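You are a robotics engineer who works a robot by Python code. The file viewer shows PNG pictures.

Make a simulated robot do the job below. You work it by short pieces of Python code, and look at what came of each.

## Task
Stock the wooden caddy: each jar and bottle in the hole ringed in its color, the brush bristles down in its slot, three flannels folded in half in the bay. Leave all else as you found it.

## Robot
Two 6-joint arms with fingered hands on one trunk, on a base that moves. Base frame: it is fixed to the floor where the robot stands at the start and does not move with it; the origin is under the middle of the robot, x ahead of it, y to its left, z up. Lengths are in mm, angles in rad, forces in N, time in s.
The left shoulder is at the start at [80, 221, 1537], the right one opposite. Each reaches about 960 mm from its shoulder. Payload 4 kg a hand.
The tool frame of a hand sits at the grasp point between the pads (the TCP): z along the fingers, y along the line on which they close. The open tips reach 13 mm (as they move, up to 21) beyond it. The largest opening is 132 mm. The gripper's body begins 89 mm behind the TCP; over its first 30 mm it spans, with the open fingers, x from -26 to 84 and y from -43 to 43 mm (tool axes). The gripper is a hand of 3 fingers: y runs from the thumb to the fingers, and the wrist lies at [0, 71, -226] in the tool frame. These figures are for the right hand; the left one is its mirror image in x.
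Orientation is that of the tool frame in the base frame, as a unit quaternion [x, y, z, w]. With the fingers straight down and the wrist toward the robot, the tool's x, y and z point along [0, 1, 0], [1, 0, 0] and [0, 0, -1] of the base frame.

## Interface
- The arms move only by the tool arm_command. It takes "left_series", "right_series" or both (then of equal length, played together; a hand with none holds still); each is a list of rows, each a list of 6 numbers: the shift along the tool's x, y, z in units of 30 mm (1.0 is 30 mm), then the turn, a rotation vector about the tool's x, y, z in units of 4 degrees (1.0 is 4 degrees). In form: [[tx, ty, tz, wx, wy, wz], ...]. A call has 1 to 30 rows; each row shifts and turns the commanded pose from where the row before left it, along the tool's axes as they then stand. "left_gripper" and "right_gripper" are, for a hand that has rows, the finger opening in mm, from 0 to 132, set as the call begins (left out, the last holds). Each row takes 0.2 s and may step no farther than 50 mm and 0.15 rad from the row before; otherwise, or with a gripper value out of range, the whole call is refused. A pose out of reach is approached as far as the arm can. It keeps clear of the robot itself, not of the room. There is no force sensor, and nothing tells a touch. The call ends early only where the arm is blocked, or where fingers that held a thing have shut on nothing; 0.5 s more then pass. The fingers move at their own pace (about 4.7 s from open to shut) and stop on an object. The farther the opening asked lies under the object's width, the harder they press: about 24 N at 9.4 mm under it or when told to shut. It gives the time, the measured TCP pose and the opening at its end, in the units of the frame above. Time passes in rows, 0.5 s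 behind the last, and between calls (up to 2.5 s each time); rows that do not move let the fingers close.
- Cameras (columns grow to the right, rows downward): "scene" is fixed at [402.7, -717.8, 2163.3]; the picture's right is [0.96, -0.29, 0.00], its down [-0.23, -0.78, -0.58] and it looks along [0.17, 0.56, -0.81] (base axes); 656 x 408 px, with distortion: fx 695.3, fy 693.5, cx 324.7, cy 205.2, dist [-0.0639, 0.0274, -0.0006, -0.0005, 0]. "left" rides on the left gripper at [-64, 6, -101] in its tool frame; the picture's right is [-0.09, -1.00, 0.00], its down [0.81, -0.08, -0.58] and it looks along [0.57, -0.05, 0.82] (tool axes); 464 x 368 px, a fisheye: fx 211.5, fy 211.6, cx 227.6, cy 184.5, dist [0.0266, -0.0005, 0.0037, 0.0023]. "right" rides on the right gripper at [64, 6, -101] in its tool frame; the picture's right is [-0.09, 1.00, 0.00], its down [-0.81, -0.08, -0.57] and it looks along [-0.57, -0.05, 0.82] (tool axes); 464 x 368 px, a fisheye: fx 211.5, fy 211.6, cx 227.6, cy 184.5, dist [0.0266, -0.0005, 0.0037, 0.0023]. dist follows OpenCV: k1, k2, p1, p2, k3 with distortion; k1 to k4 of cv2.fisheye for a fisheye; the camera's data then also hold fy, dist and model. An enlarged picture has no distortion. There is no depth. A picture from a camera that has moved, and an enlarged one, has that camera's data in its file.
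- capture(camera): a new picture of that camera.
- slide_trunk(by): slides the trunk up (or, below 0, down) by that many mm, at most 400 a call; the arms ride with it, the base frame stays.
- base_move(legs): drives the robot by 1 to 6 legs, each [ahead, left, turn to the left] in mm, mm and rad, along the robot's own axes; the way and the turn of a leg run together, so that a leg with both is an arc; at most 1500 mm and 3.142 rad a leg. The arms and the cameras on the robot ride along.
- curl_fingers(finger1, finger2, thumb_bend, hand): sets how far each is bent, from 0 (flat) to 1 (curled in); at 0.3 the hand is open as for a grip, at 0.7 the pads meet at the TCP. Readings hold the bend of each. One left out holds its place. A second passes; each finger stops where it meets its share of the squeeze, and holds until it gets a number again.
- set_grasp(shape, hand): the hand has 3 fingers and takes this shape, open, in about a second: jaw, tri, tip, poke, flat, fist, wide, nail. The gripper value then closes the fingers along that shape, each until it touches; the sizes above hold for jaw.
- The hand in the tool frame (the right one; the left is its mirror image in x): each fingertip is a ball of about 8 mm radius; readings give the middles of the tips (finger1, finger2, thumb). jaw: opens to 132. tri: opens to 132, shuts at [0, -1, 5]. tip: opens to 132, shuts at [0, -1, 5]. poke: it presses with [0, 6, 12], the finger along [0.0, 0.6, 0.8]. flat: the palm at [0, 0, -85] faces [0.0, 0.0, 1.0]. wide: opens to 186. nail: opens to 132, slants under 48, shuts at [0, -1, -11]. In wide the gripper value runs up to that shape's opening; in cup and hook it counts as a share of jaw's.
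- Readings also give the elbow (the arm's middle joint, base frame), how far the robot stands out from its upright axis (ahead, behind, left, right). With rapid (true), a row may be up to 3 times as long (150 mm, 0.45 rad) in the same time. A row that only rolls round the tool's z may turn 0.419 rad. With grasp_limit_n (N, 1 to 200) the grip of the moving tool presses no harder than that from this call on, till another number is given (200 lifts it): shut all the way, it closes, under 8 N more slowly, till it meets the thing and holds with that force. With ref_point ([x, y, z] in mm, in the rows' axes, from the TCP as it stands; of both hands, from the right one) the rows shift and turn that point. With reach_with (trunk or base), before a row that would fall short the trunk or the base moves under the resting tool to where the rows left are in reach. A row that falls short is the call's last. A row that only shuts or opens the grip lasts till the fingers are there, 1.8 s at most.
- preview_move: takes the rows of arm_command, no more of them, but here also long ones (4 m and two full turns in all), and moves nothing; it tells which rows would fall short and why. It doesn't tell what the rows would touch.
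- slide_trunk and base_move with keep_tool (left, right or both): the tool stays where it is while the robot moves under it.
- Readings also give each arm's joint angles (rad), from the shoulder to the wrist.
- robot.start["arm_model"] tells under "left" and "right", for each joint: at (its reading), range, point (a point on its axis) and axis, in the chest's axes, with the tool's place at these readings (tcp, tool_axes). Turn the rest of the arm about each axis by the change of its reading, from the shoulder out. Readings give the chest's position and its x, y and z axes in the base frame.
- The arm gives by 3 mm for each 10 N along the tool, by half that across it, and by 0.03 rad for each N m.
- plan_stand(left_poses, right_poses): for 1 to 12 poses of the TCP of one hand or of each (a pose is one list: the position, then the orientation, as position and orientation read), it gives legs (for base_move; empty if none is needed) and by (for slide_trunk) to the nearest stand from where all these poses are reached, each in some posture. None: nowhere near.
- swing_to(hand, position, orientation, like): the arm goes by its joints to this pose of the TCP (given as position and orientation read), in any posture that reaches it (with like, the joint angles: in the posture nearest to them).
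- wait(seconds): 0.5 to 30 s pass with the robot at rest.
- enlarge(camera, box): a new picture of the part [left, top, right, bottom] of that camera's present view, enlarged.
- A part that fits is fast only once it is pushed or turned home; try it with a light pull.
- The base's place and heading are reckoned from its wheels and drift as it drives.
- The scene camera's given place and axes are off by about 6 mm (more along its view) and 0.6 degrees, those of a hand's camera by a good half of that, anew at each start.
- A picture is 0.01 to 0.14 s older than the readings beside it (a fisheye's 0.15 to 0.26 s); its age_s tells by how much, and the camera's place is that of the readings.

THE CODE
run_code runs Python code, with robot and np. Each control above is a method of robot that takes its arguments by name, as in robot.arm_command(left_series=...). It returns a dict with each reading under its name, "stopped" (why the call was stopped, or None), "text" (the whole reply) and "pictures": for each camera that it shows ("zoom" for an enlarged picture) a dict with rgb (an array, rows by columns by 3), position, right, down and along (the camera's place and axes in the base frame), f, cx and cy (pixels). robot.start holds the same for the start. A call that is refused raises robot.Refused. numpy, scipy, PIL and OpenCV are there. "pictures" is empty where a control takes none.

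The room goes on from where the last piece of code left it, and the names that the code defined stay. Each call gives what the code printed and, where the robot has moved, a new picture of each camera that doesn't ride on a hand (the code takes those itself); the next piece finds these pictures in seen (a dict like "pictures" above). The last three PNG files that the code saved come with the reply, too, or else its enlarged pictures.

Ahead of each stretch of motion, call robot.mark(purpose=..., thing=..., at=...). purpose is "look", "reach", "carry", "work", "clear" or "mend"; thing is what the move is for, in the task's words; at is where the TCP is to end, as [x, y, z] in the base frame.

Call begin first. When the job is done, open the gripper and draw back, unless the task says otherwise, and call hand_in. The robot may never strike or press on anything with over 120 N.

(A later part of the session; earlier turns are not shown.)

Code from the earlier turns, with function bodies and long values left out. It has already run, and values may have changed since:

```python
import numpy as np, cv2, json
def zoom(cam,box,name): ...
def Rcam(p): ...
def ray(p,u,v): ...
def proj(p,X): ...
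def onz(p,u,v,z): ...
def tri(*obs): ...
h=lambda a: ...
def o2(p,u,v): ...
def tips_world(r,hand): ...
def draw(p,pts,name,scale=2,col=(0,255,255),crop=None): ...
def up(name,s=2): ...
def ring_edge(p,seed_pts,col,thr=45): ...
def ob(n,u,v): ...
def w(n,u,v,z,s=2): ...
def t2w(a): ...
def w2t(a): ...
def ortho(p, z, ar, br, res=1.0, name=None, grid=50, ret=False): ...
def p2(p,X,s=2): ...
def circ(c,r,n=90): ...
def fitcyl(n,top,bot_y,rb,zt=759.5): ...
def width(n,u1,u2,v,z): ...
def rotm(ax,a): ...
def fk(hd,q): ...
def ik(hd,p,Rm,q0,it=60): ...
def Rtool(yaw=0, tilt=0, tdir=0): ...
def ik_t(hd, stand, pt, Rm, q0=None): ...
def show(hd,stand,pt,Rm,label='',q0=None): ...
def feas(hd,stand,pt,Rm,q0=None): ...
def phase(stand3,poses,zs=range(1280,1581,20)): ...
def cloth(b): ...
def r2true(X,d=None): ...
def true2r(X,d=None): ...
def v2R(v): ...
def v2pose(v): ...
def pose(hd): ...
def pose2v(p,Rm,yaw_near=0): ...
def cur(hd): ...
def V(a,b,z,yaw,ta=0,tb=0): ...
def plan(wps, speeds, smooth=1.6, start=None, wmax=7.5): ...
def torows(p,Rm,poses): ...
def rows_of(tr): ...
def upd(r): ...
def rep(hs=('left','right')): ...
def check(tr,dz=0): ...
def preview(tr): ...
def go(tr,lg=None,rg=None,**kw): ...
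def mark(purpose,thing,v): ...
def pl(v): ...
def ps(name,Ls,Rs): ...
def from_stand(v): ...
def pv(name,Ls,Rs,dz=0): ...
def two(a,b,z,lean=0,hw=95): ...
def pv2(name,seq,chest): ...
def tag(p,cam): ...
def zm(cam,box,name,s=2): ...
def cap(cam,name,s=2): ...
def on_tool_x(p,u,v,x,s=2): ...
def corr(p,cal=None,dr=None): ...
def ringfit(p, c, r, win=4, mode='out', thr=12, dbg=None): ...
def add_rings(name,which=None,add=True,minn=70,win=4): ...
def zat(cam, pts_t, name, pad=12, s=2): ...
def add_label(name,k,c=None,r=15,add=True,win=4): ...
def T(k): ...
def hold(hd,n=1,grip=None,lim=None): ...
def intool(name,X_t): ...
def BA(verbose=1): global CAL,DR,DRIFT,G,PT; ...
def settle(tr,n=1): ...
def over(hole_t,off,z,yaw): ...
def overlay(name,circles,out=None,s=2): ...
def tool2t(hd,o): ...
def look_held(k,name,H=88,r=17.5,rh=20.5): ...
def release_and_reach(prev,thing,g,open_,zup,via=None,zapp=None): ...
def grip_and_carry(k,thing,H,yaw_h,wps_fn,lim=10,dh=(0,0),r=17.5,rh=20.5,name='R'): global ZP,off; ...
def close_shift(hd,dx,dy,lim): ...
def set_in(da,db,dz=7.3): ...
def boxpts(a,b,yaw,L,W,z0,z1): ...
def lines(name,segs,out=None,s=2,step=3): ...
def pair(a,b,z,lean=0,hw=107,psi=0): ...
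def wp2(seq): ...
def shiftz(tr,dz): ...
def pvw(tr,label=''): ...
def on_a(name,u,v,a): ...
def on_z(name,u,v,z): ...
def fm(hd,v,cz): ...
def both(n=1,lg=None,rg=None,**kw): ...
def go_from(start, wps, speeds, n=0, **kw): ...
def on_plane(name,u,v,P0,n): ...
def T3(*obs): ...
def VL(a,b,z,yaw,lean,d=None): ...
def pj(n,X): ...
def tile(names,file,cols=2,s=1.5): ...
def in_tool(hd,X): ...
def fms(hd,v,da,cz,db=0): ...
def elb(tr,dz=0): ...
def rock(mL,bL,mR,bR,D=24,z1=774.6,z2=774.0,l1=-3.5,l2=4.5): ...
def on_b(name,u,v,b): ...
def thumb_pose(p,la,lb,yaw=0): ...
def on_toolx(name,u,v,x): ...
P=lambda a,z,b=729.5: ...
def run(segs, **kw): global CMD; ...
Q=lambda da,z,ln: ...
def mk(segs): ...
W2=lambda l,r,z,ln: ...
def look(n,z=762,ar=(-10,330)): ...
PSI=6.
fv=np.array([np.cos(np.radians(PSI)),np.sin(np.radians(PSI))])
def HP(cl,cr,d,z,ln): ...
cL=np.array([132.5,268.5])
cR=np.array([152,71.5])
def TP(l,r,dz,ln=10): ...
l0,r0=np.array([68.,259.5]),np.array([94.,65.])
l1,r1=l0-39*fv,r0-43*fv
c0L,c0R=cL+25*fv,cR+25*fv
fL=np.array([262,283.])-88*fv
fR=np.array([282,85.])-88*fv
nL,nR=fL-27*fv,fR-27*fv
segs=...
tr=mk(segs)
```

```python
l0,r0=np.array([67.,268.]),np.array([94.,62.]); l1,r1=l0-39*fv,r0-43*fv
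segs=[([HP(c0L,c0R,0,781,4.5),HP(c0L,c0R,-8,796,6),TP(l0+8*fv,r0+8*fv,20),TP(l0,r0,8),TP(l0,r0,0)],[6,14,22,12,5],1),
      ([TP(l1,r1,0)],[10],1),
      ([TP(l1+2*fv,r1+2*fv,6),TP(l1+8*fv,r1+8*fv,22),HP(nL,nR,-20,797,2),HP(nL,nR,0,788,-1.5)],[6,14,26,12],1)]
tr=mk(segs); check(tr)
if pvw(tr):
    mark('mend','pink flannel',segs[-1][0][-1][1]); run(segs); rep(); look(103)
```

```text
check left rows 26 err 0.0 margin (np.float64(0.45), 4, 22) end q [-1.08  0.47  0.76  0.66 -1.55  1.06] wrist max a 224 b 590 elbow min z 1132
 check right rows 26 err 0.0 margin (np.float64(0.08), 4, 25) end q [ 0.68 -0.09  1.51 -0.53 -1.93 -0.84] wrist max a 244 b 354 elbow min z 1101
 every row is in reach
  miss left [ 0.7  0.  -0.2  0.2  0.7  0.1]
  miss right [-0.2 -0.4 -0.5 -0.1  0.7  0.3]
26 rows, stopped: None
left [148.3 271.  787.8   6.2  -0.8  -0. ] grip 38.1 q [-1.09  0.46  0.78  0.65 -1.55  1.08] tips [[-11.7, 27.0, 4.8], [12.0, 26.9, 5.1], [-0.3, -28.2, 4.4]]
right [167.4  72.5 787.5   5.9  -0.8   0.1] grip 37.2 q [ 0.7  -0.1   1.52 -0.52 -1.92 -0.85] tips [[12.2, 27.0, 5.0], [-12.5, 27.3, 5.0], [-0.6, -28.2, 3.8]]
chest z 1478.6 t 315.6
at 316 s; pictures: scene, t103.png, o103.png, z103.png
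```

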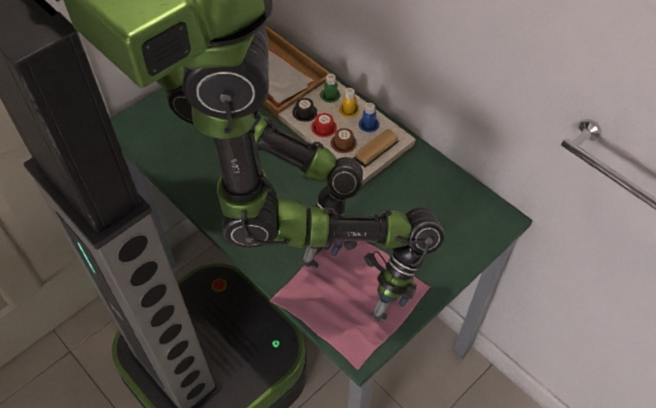

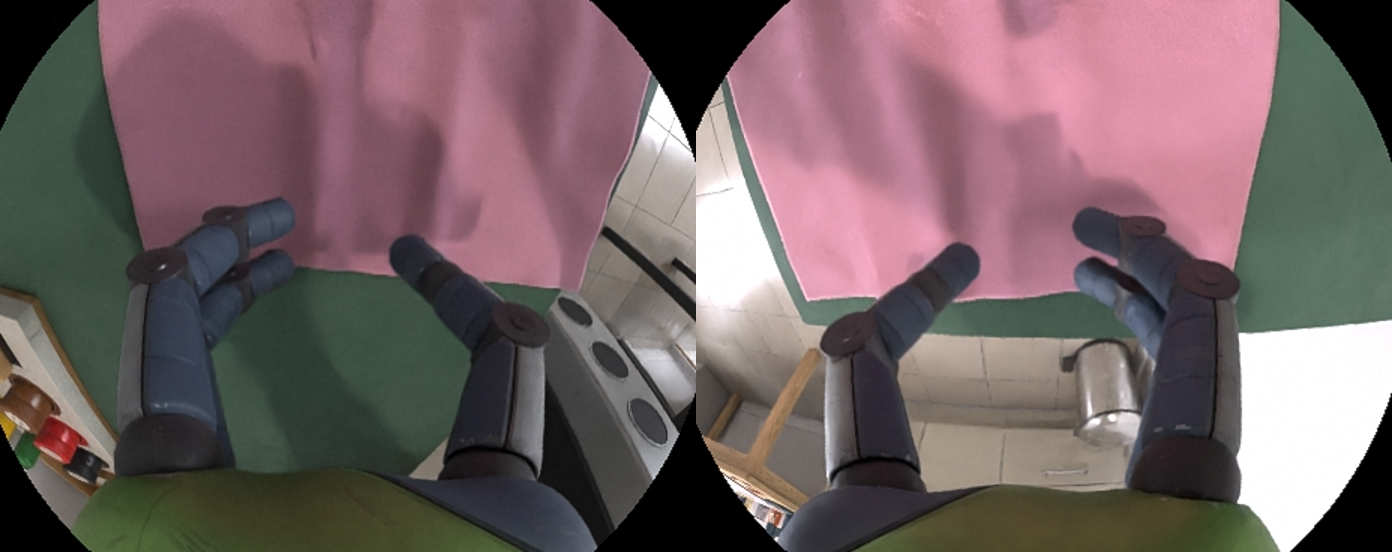

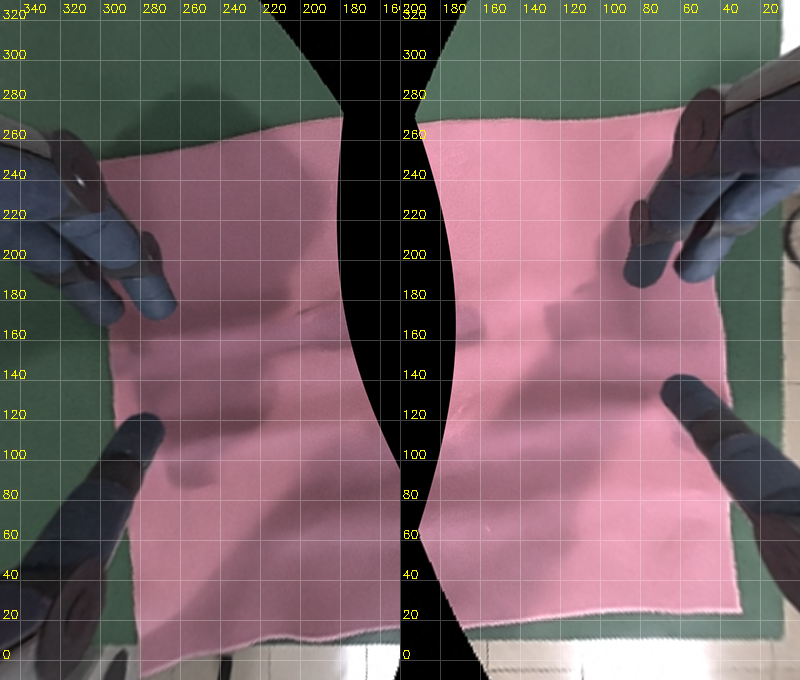

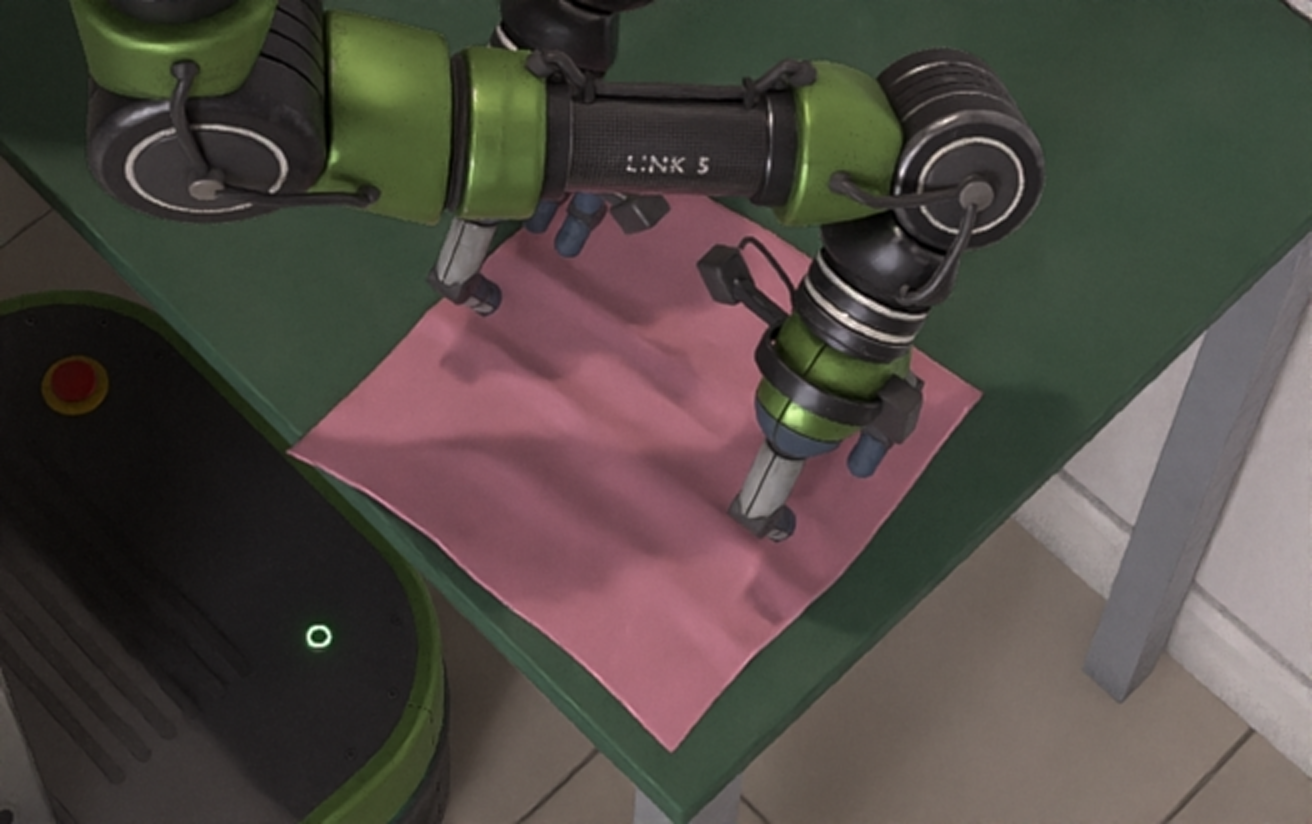

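```python
fL=np.array([252,283.])-90*fv; fR=np.array([272.5,85.])-90*fv
nL,nR=fL-27*fv+[0,-3],fR-27*fv+[0,-4]; print(nL,nR)
segs=[([HP(nL,nR,0,781.5,-3.5),HP(nL,nR,0,774.8,-3.5)],[9,5],1),([HP(nL,nR,-22,774.8,-3.5)],[7],1)]
tr=mk(segs); check(tr)
if pvw(tr):
    mark('work','pink flannel',segs[-1][0][-1][1]); run(segs); rep(); look(104)
```

```text
[135.64 267.77] [156.14  68.77]
 check left rows 11 err 0.0 margin (np.float64(0.46), 4, 0) end q [-1.13  0.47  0.7   0.71 -1.5   1.06] wrist max a 222 b 550 elbow min z 1163
 check right rows 11 err 0.0 margin (np.float64(0.08), 4, 0) end q [ 0.74 -0.12  1.49 -0.57 -1.88 -0.88] wrist max a 243 b 297 elbow min z 1101
 every row is in reach
  miss left [ 1.5 -1.9  1.2  0.   1.1 -0. ]
  miss right [ 0.3 -0.9  0.8  0.   1.   0.1]
11 rows, stopped: None
left [115.3 263.6 776.    6.   -2.4  -0.4] grip 37.0 q [-1.15  0.46  0.73  0.7  -1.49  1.09] tips [[-12.0, 21.6, 3.9], [12.1, 28.0, 4.9], [-0.3, -28.2, 4.4]]
right [134.6  65.6 775.6   6.   -2.4  -0.3] grip 37.8 q [ 0.76 -0.14  1.51 -0.57 -1.86 -0.9 ] tips [[12.5, 26.3, 4.5], [-11.4, 26.2, 5.5], [-0.6, -28.2, 3.8]]
chest z 1478.6 t 318.3
at 319 s; pictures: scene, t104.png, o104.png, z104.png
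```

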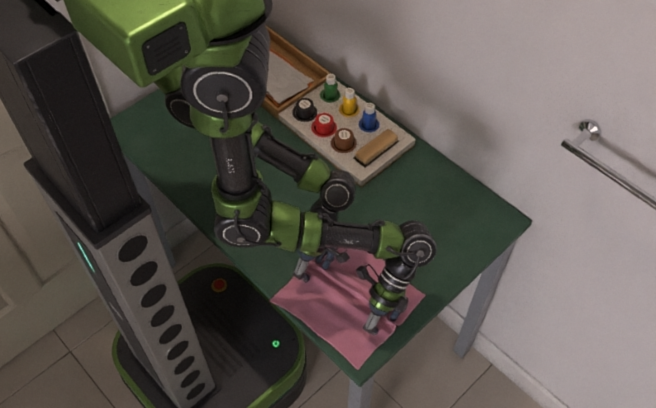

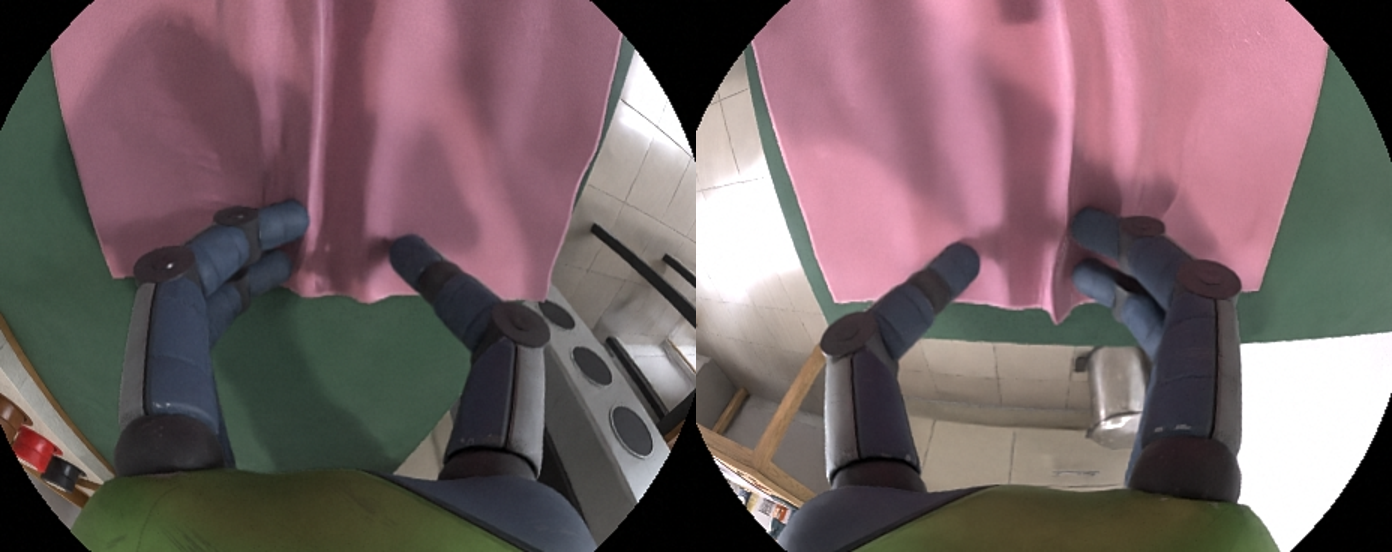

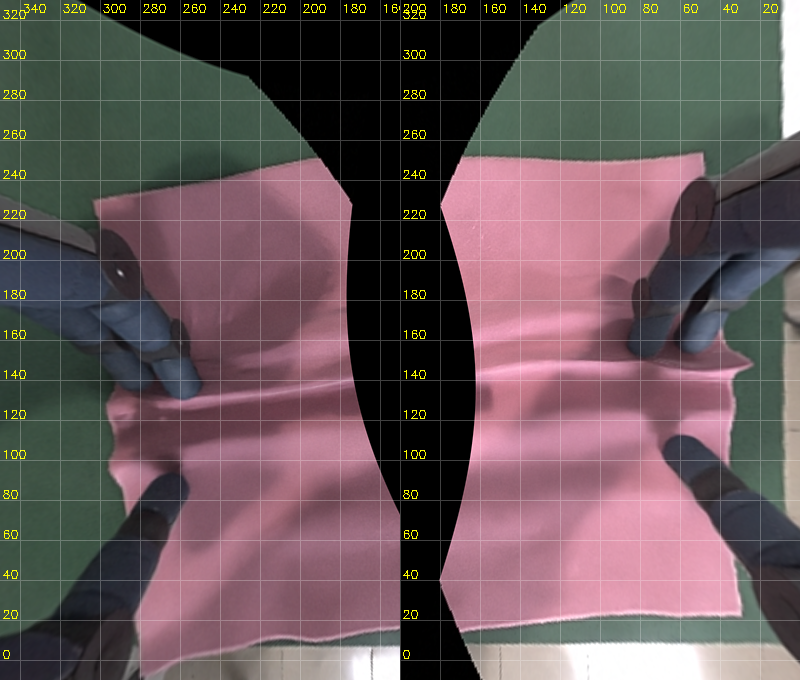

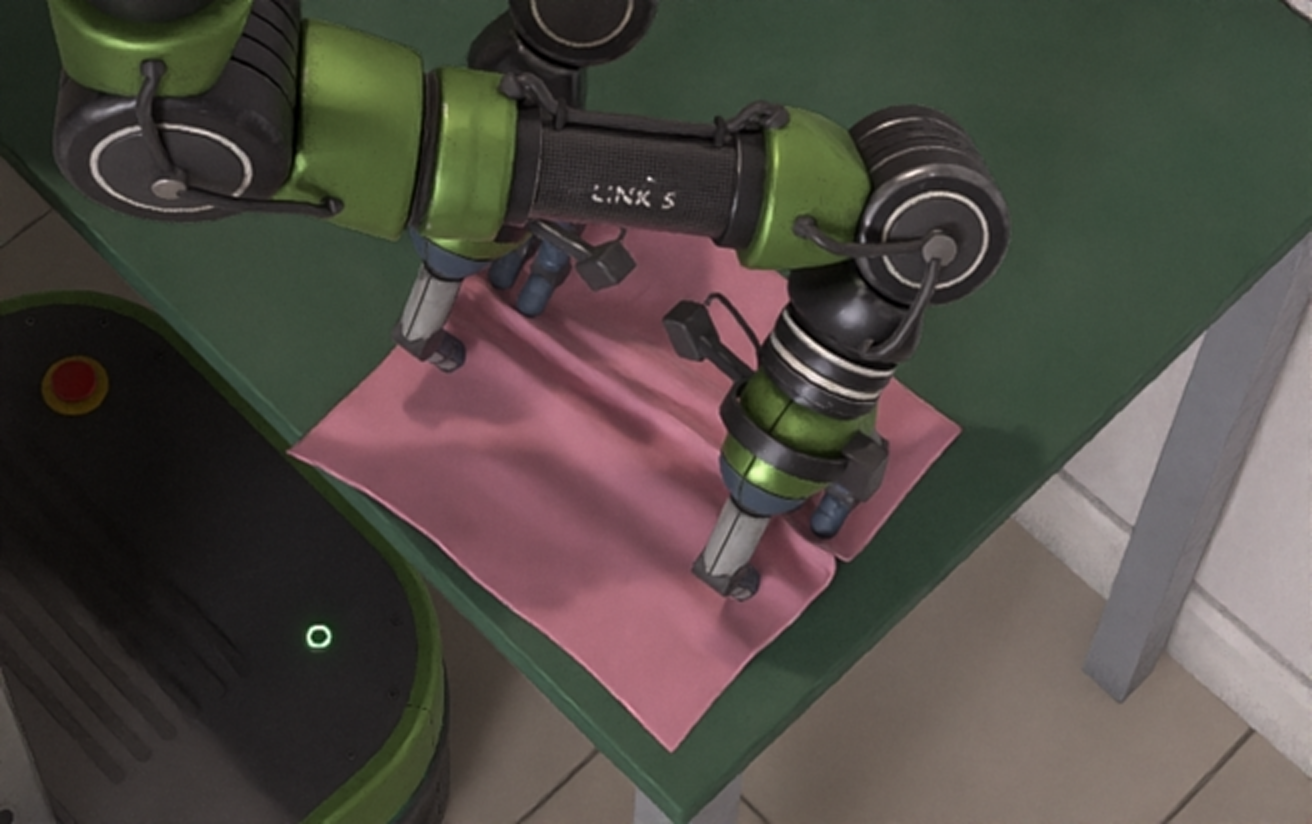

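```python
cL=np.array([115.0,264.5]); cR=np.array([134.3,66.])
run([([HP(cL,cR,0,783.5,-7)],[4],1)])
dL=np.array([121.5,265.3]); dR=np.array([141.5,66.8])
segs=[([HP(dL,dR,0,783,-7)],[2.6],1),([HP(dL,dR,0,779,-2),HP(dL,dR,0,773.2,0.3)],[4,4],1)]
tr=mk(segs); check(tr)
if pvw(tr):
    run(segs,left_gripper=22,right_gripper=22); rep(); look(105)
```

```text
miss left [ 0.6 -0.5 -0.5  0.3  0.7  0.1]
  miss right [-0.4 -0.7 -0.7 -0.1  0.7  0.1]
5 rows, stopped: None
 check left rows 10 err 0.0 margin (np.float64(0.46), 4, 0) end q [-1.15  0.46  0.74  0.66 -1.48  1.09] wrist max a 219 b 550 elbow min z 1159
 check right rows 10 err 0.0 margin (np.float64(0.06), 4, 4) end q [ 0.76 -0.14  1.52 -0.53 -1.83 -0.89] wrist max a 239 b 301 elbow min z 1101
 every row is in reach
  miss left [ 0.3 -0.7  1.8  0.4  0.4  0.2]
  miss right [-1.1 -0.5  1.8 -0.1  0.4  0. ]
10 rows, stopped: None
left [121.8 264.6 775.    6.4   0.7   0.2] grip 22.1 q [-1.16  0.46  0.75  0.65 -1.47  1.11] tips [[-12.3, 19.1, 5.6], [12.3, 19.2, 4.7], [0.1, -19.6, 3.7]]
right [140.4  66.3 775.    5.9   0.7   0. ] grip 22.1 q [ 0.78 -0.15  1.53 -0.53 -1.82 -0.9 ] tips [[12.1, 18.3, 5.8], [-12.2, 18.9, 5.0], [-0.3, -19.6, 4.0]]
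chest z 1478.9 t 322.2
at 322 s; pictures: scene, t105.png, o105.png, z105.png
```

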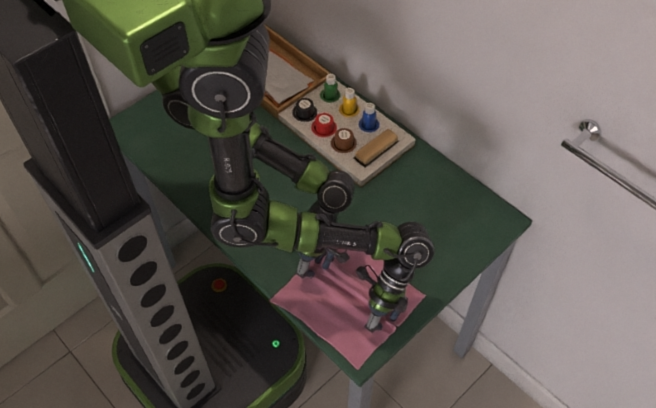

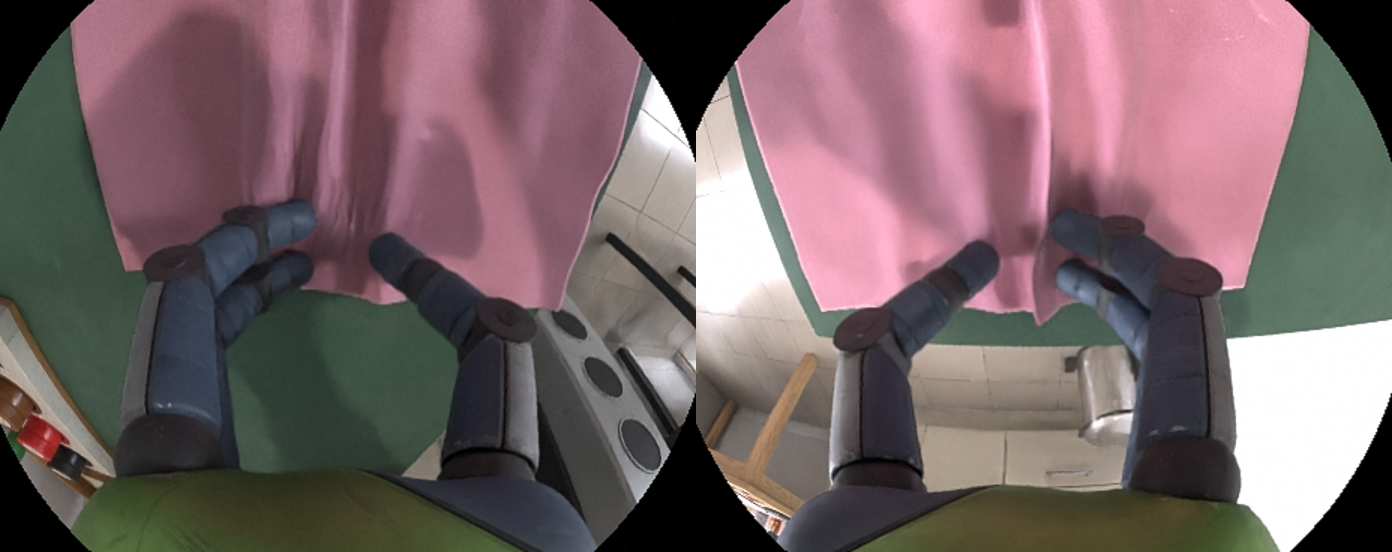

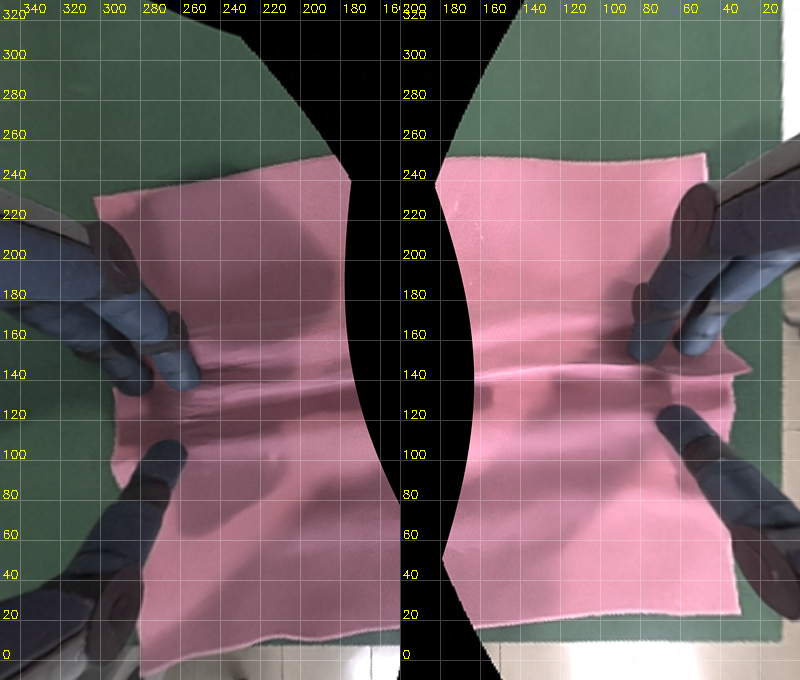

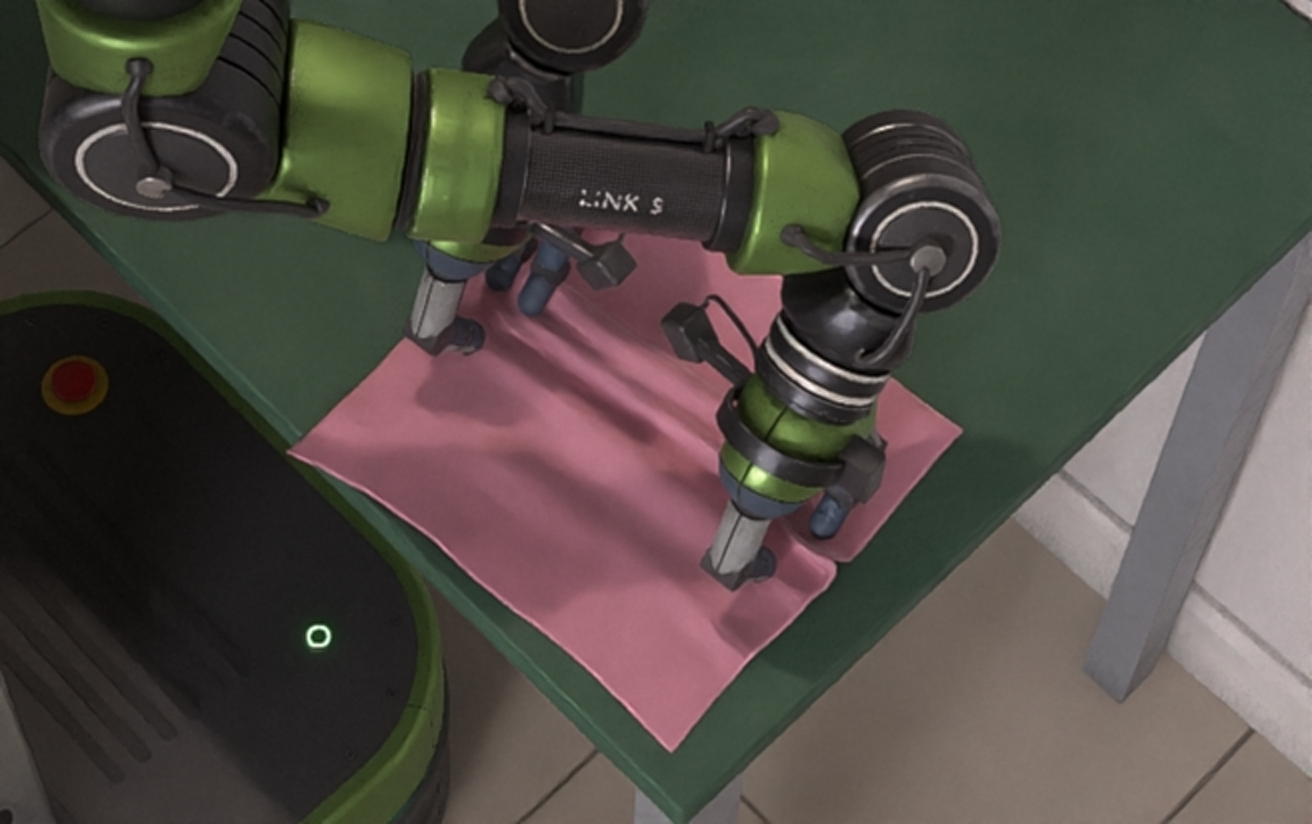

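```python
mark('reach','pink flannel',HP(dL,dR,0,772,0.3)[1])
run([([HP(dL,dR,0,772,0.3)],[0.3],4)],left_gripper=0,right_gripper=0,grasp_limit_n=200); rep(); look(106)
```

```text
miss left [ 0.6 -0.7  0.6  0.4  0.4  0.2]
  miss right [-0.3 -0.5  0.3  0.   0.6  0.1]
9 rows, stopped: None
left [122.1 264.6 772.6   6.4   0.7   0.2] grip 2.0 q [-1.16  0.46  0.74  0.65 -1.47  1.11] tips [[-11.5, -3.5, 2.2], [12.4, -4.5, 2.2], [0.9, -7.3, -0.3]]
right [141.2  66.3 772.3   6.    0.9   0.1] grip 7.0 q [ 0.78 -0.15  1.53 -0.53 -1.82 -0.9 ] tips [[12.1, -0.7, 3.1], [-11.5, 1.1, 2.3], [-0.2, -10.2, -0.9]]
chest z 1478.6 t 325.4
at 326 s; pictures: scene, t106.png, o106.png, z106.png
```

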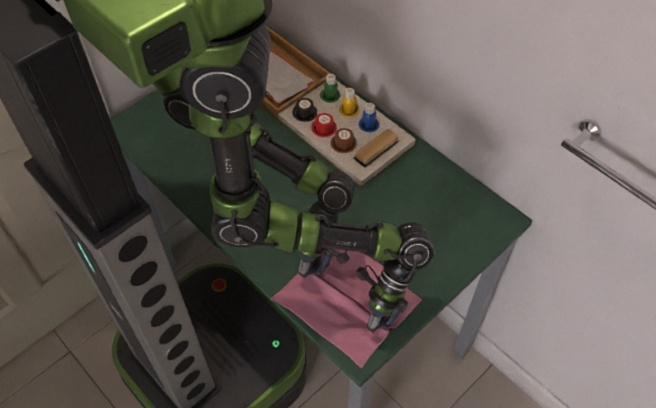

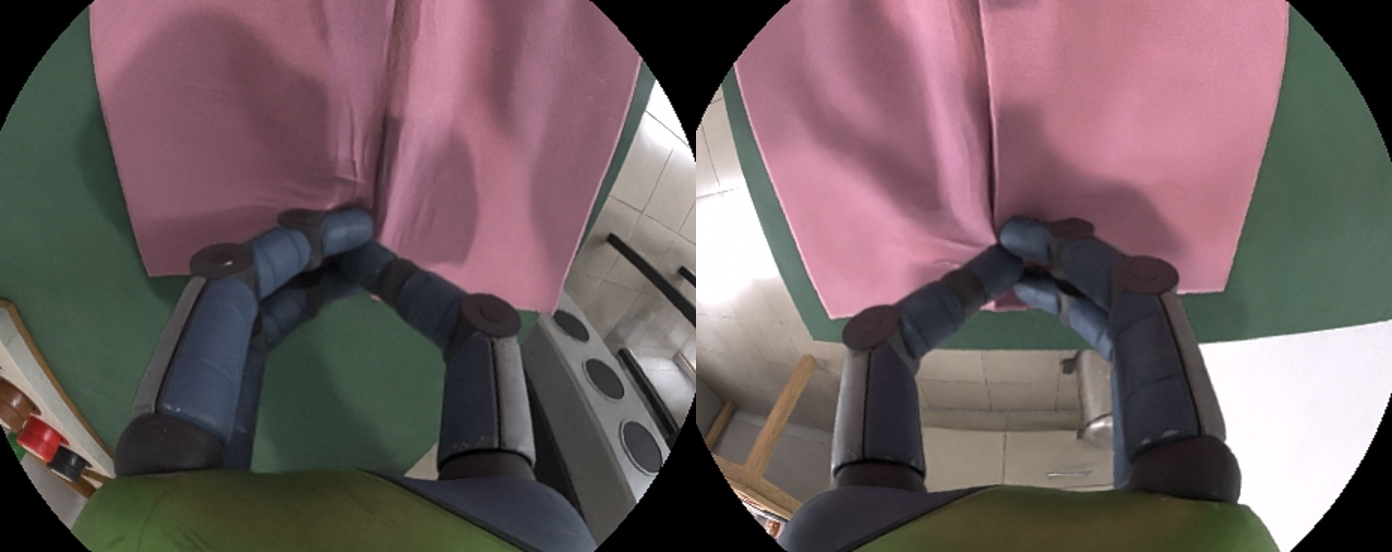

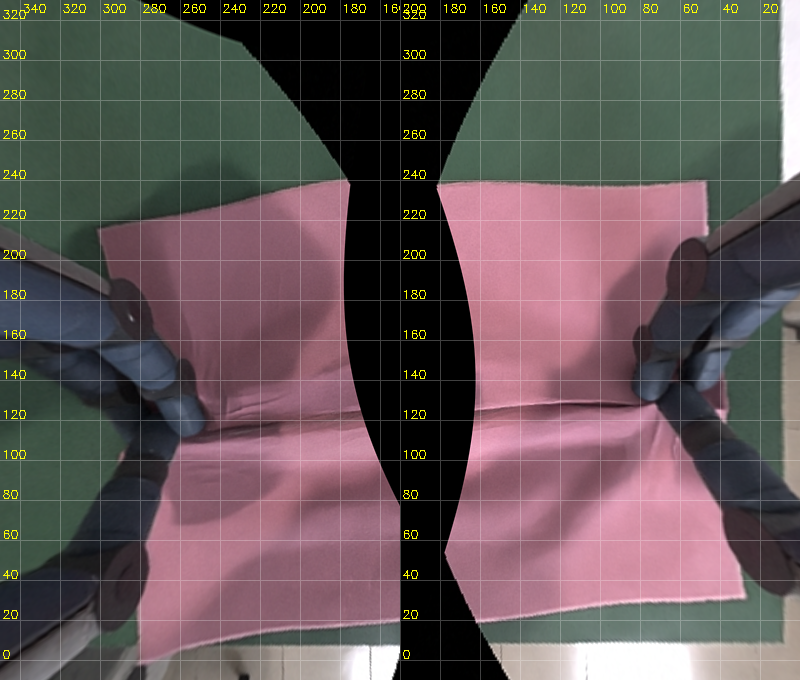

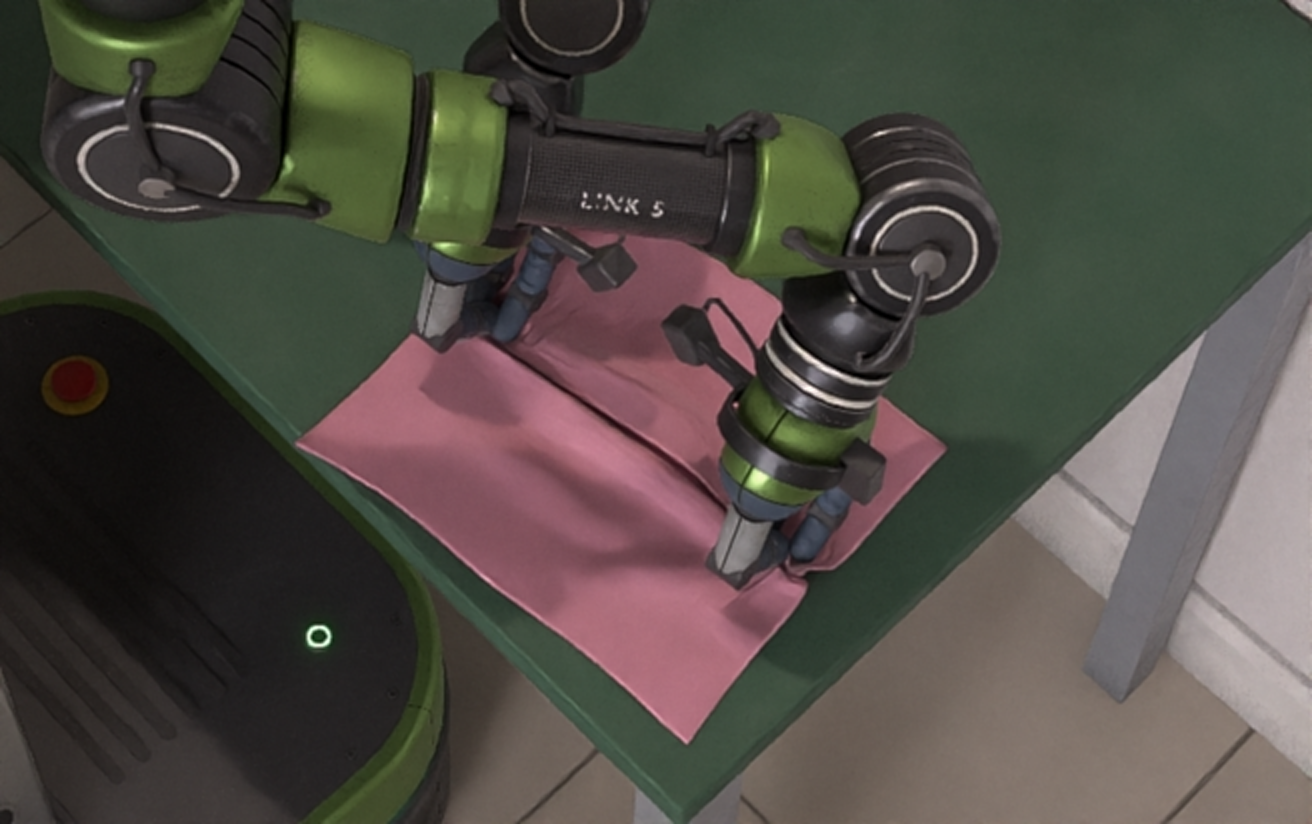

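```python
mark('mend','pink flannel',HP(dL,dR,10,803,8)[1])
run([([HP(dL,dR,0,777,0.3),HP(dL,dR,0,784,2),HP(dL,dR,8,803,8)],[2.2,4,10],1)],left_gripper=38,right_gripper=38); rep(); look(107)
```

```text
miss left [-0.1 -0.5  0.1  0.4  0.5  0.1]
  miss right [-0.5 -1.2 -0.7  0.1  0.5  0. ]
9 rows, stopped: None
left [129.4 265.7 803.1   6.4   8.5   0.9] grip 38.4 q [-1.2   0.36  1.01  0.53 -1.53  1.25] tips [[-12.3, 26.9, 5.3], [12.0, 26.6, 5.1], [0.9, -27.9, 3.9]]
right [149.   66.5 802.3   6.1   8.5   0.9] grip 38.1 q [ 0.84 -0.21  1.69 -0.45 -1.8  -0.98] tips [[11.6, 27.4, 4.6], [-11.8, 26.2, 4.6], [0.2, -27.3, 5.2]]
chest z 1478.6 t 327.9
at 328 s; pictures: scene, t107.png, o107.png, z107.png
```

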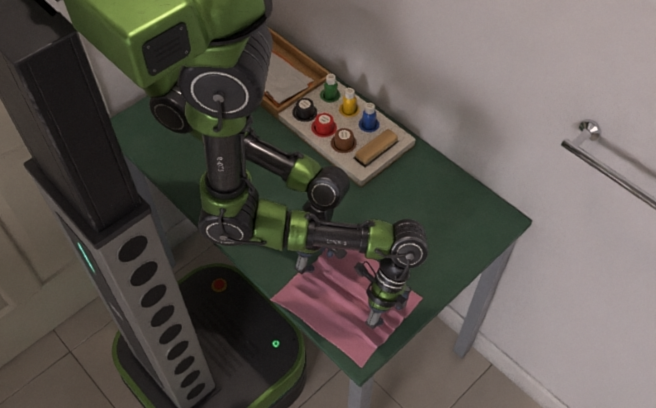

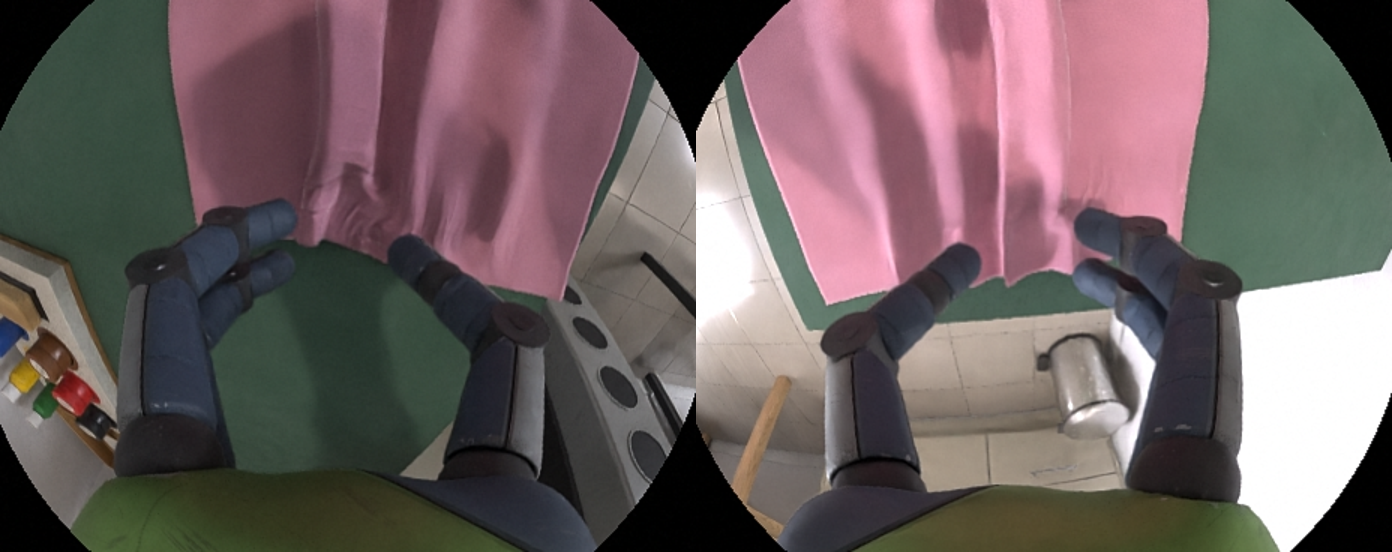

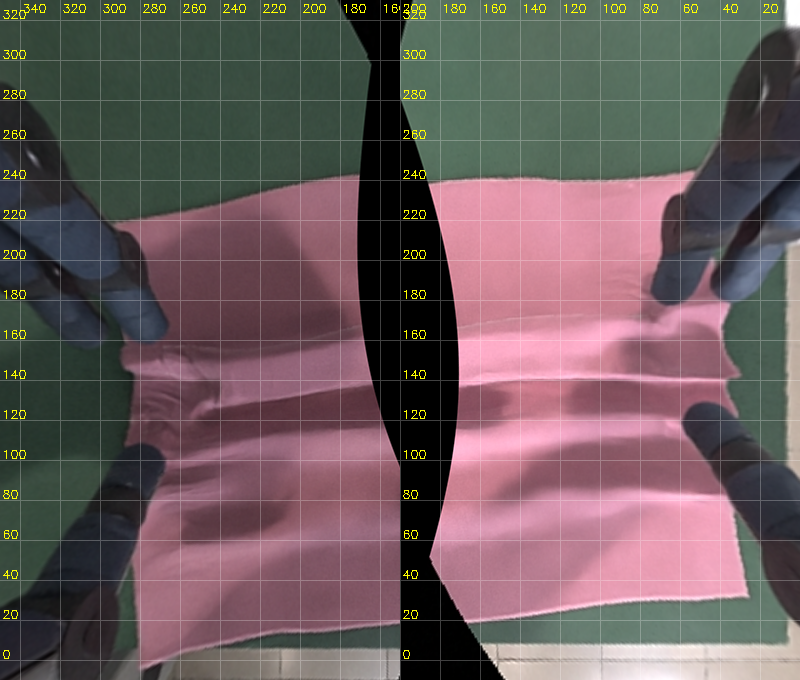

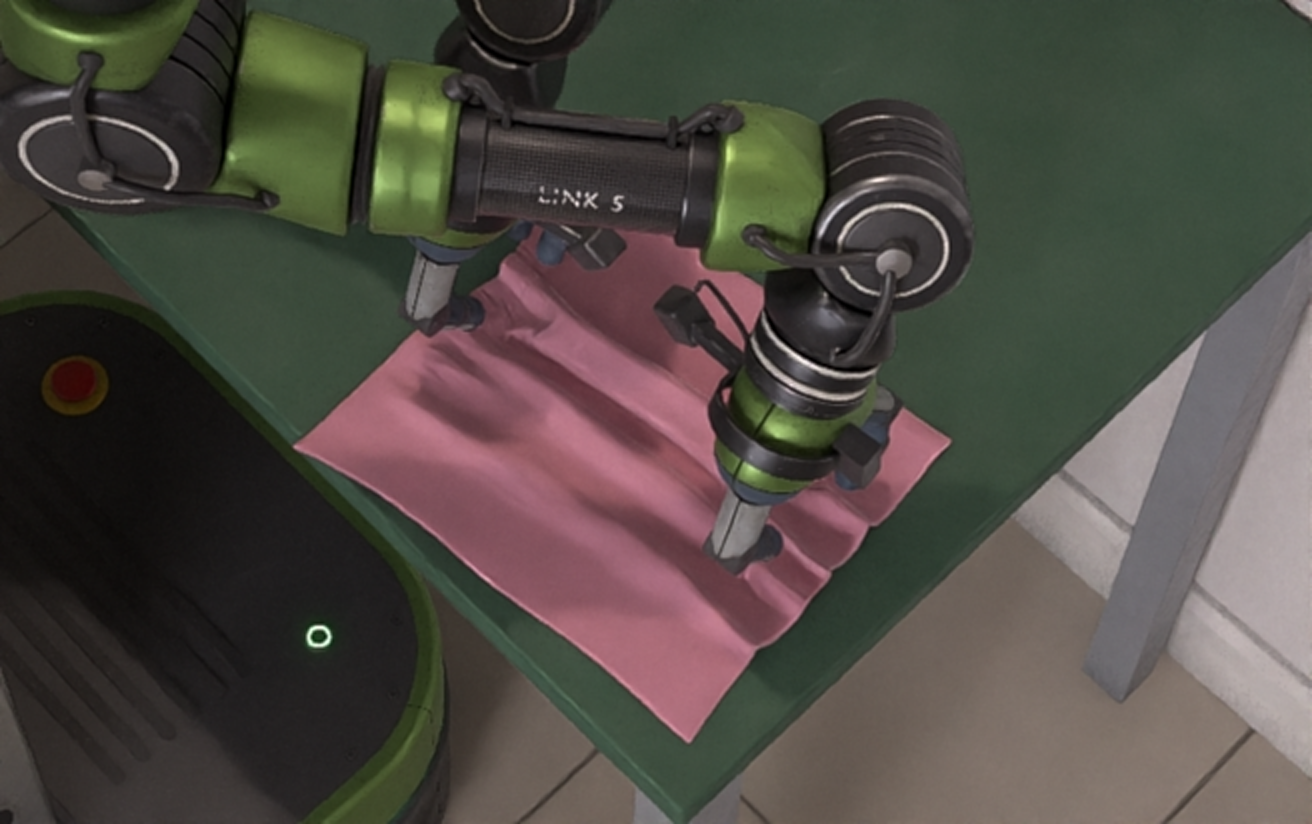

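```python
eL=np.array([112.,263.]); eR=np.array([129.5,66.])
segs=[([HP(eL,eR,0,788,1),HP(eL,eR,0,780,0.3),HP(eL,eR,0,773.2,0.3)],[4.5,3,3.5],1)]
tr=mk(segs); check(tr)
if pvw(tr):
    run(segs,left_gripper=86,right_gripper=86); rep()
    run([([HP(eL,eR,23,773.2,0.3)],[3.2],2)],left_gripper=132,right_gripper=132); rep(); look(108)
```

```text
check left rows 13 err 0.0 margin (np.float64(0.47), 4, 0) end q [-1.17  0.45  0.75  0.66 -1.47  1.11] wrist max a 181 b 573 elbow min z 1144
 check right rows 13 err 0.0 margin (np.float64(0.16), 4, 5) end q [ 0.79 -0.16  1.54 -0.54 -1.82 -0.91] wrist max a 199 b 318 elbow min z 1102
 every row is in reach
  miss left [ 0.8 -1.   1.2  0.2  0.4  0. ]
  miss right [ 0.1 -0.9  1.1 -0.1  0.4  0. ]
13 rows, stopped: None
left [112.8 262.  774.4   6.2   0.7   0. ] grip 85.1 q [-1.18  0.45  0.76  0.66 -1.47  1.12] tips [[-13.0, 51.2, 5.0], [11.9, 50.7, 4.7], [-0.4, -52.2, 3.7]]
right [129.6  65.1 774.3   5.9   0.7   0. ] grip 85.7 q [ 0.81 -0.16  1.55 -0.54 -1.81 -0.93] tips [[11.2, 50.4, 4.9], [-12.3, 51.0, 5.3], [0.3, -52.5, 4.4]]
chest z 1478.7 t 331.1
  miss left [ 0.2 -0.3  0.8  0.3  0.3 -0.1]
  miss right [-0.8 -0.9  0.3 -0.1  0.4  0. ]
11 rows, stopped: None
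left [135.1 265.1 774.    6.3   0.6  -0. ] grip 130.5 q [-1.13  0.48  0.72  0.65 -1.48  1.08] tips [[-12.3, 73.9, 5.0], [12.2, 74.0, 5.4], [0.7, -74.1, 4.4]]
right [151.6  67.5 773.5   5.9   0.7   0. ] grip 131.0 q [ 0.75 -0.13  1.51 -0.52 -1.84 -0.87] tips [[11.9, 73.3, 4.9], [-12.8, 74.2, 5.0], [0.2, -74.9, 4.0]]
chest z 1478.6 t 333.5
at 334 s; pictures: scene, t108.png, o108.png, z108.png
```

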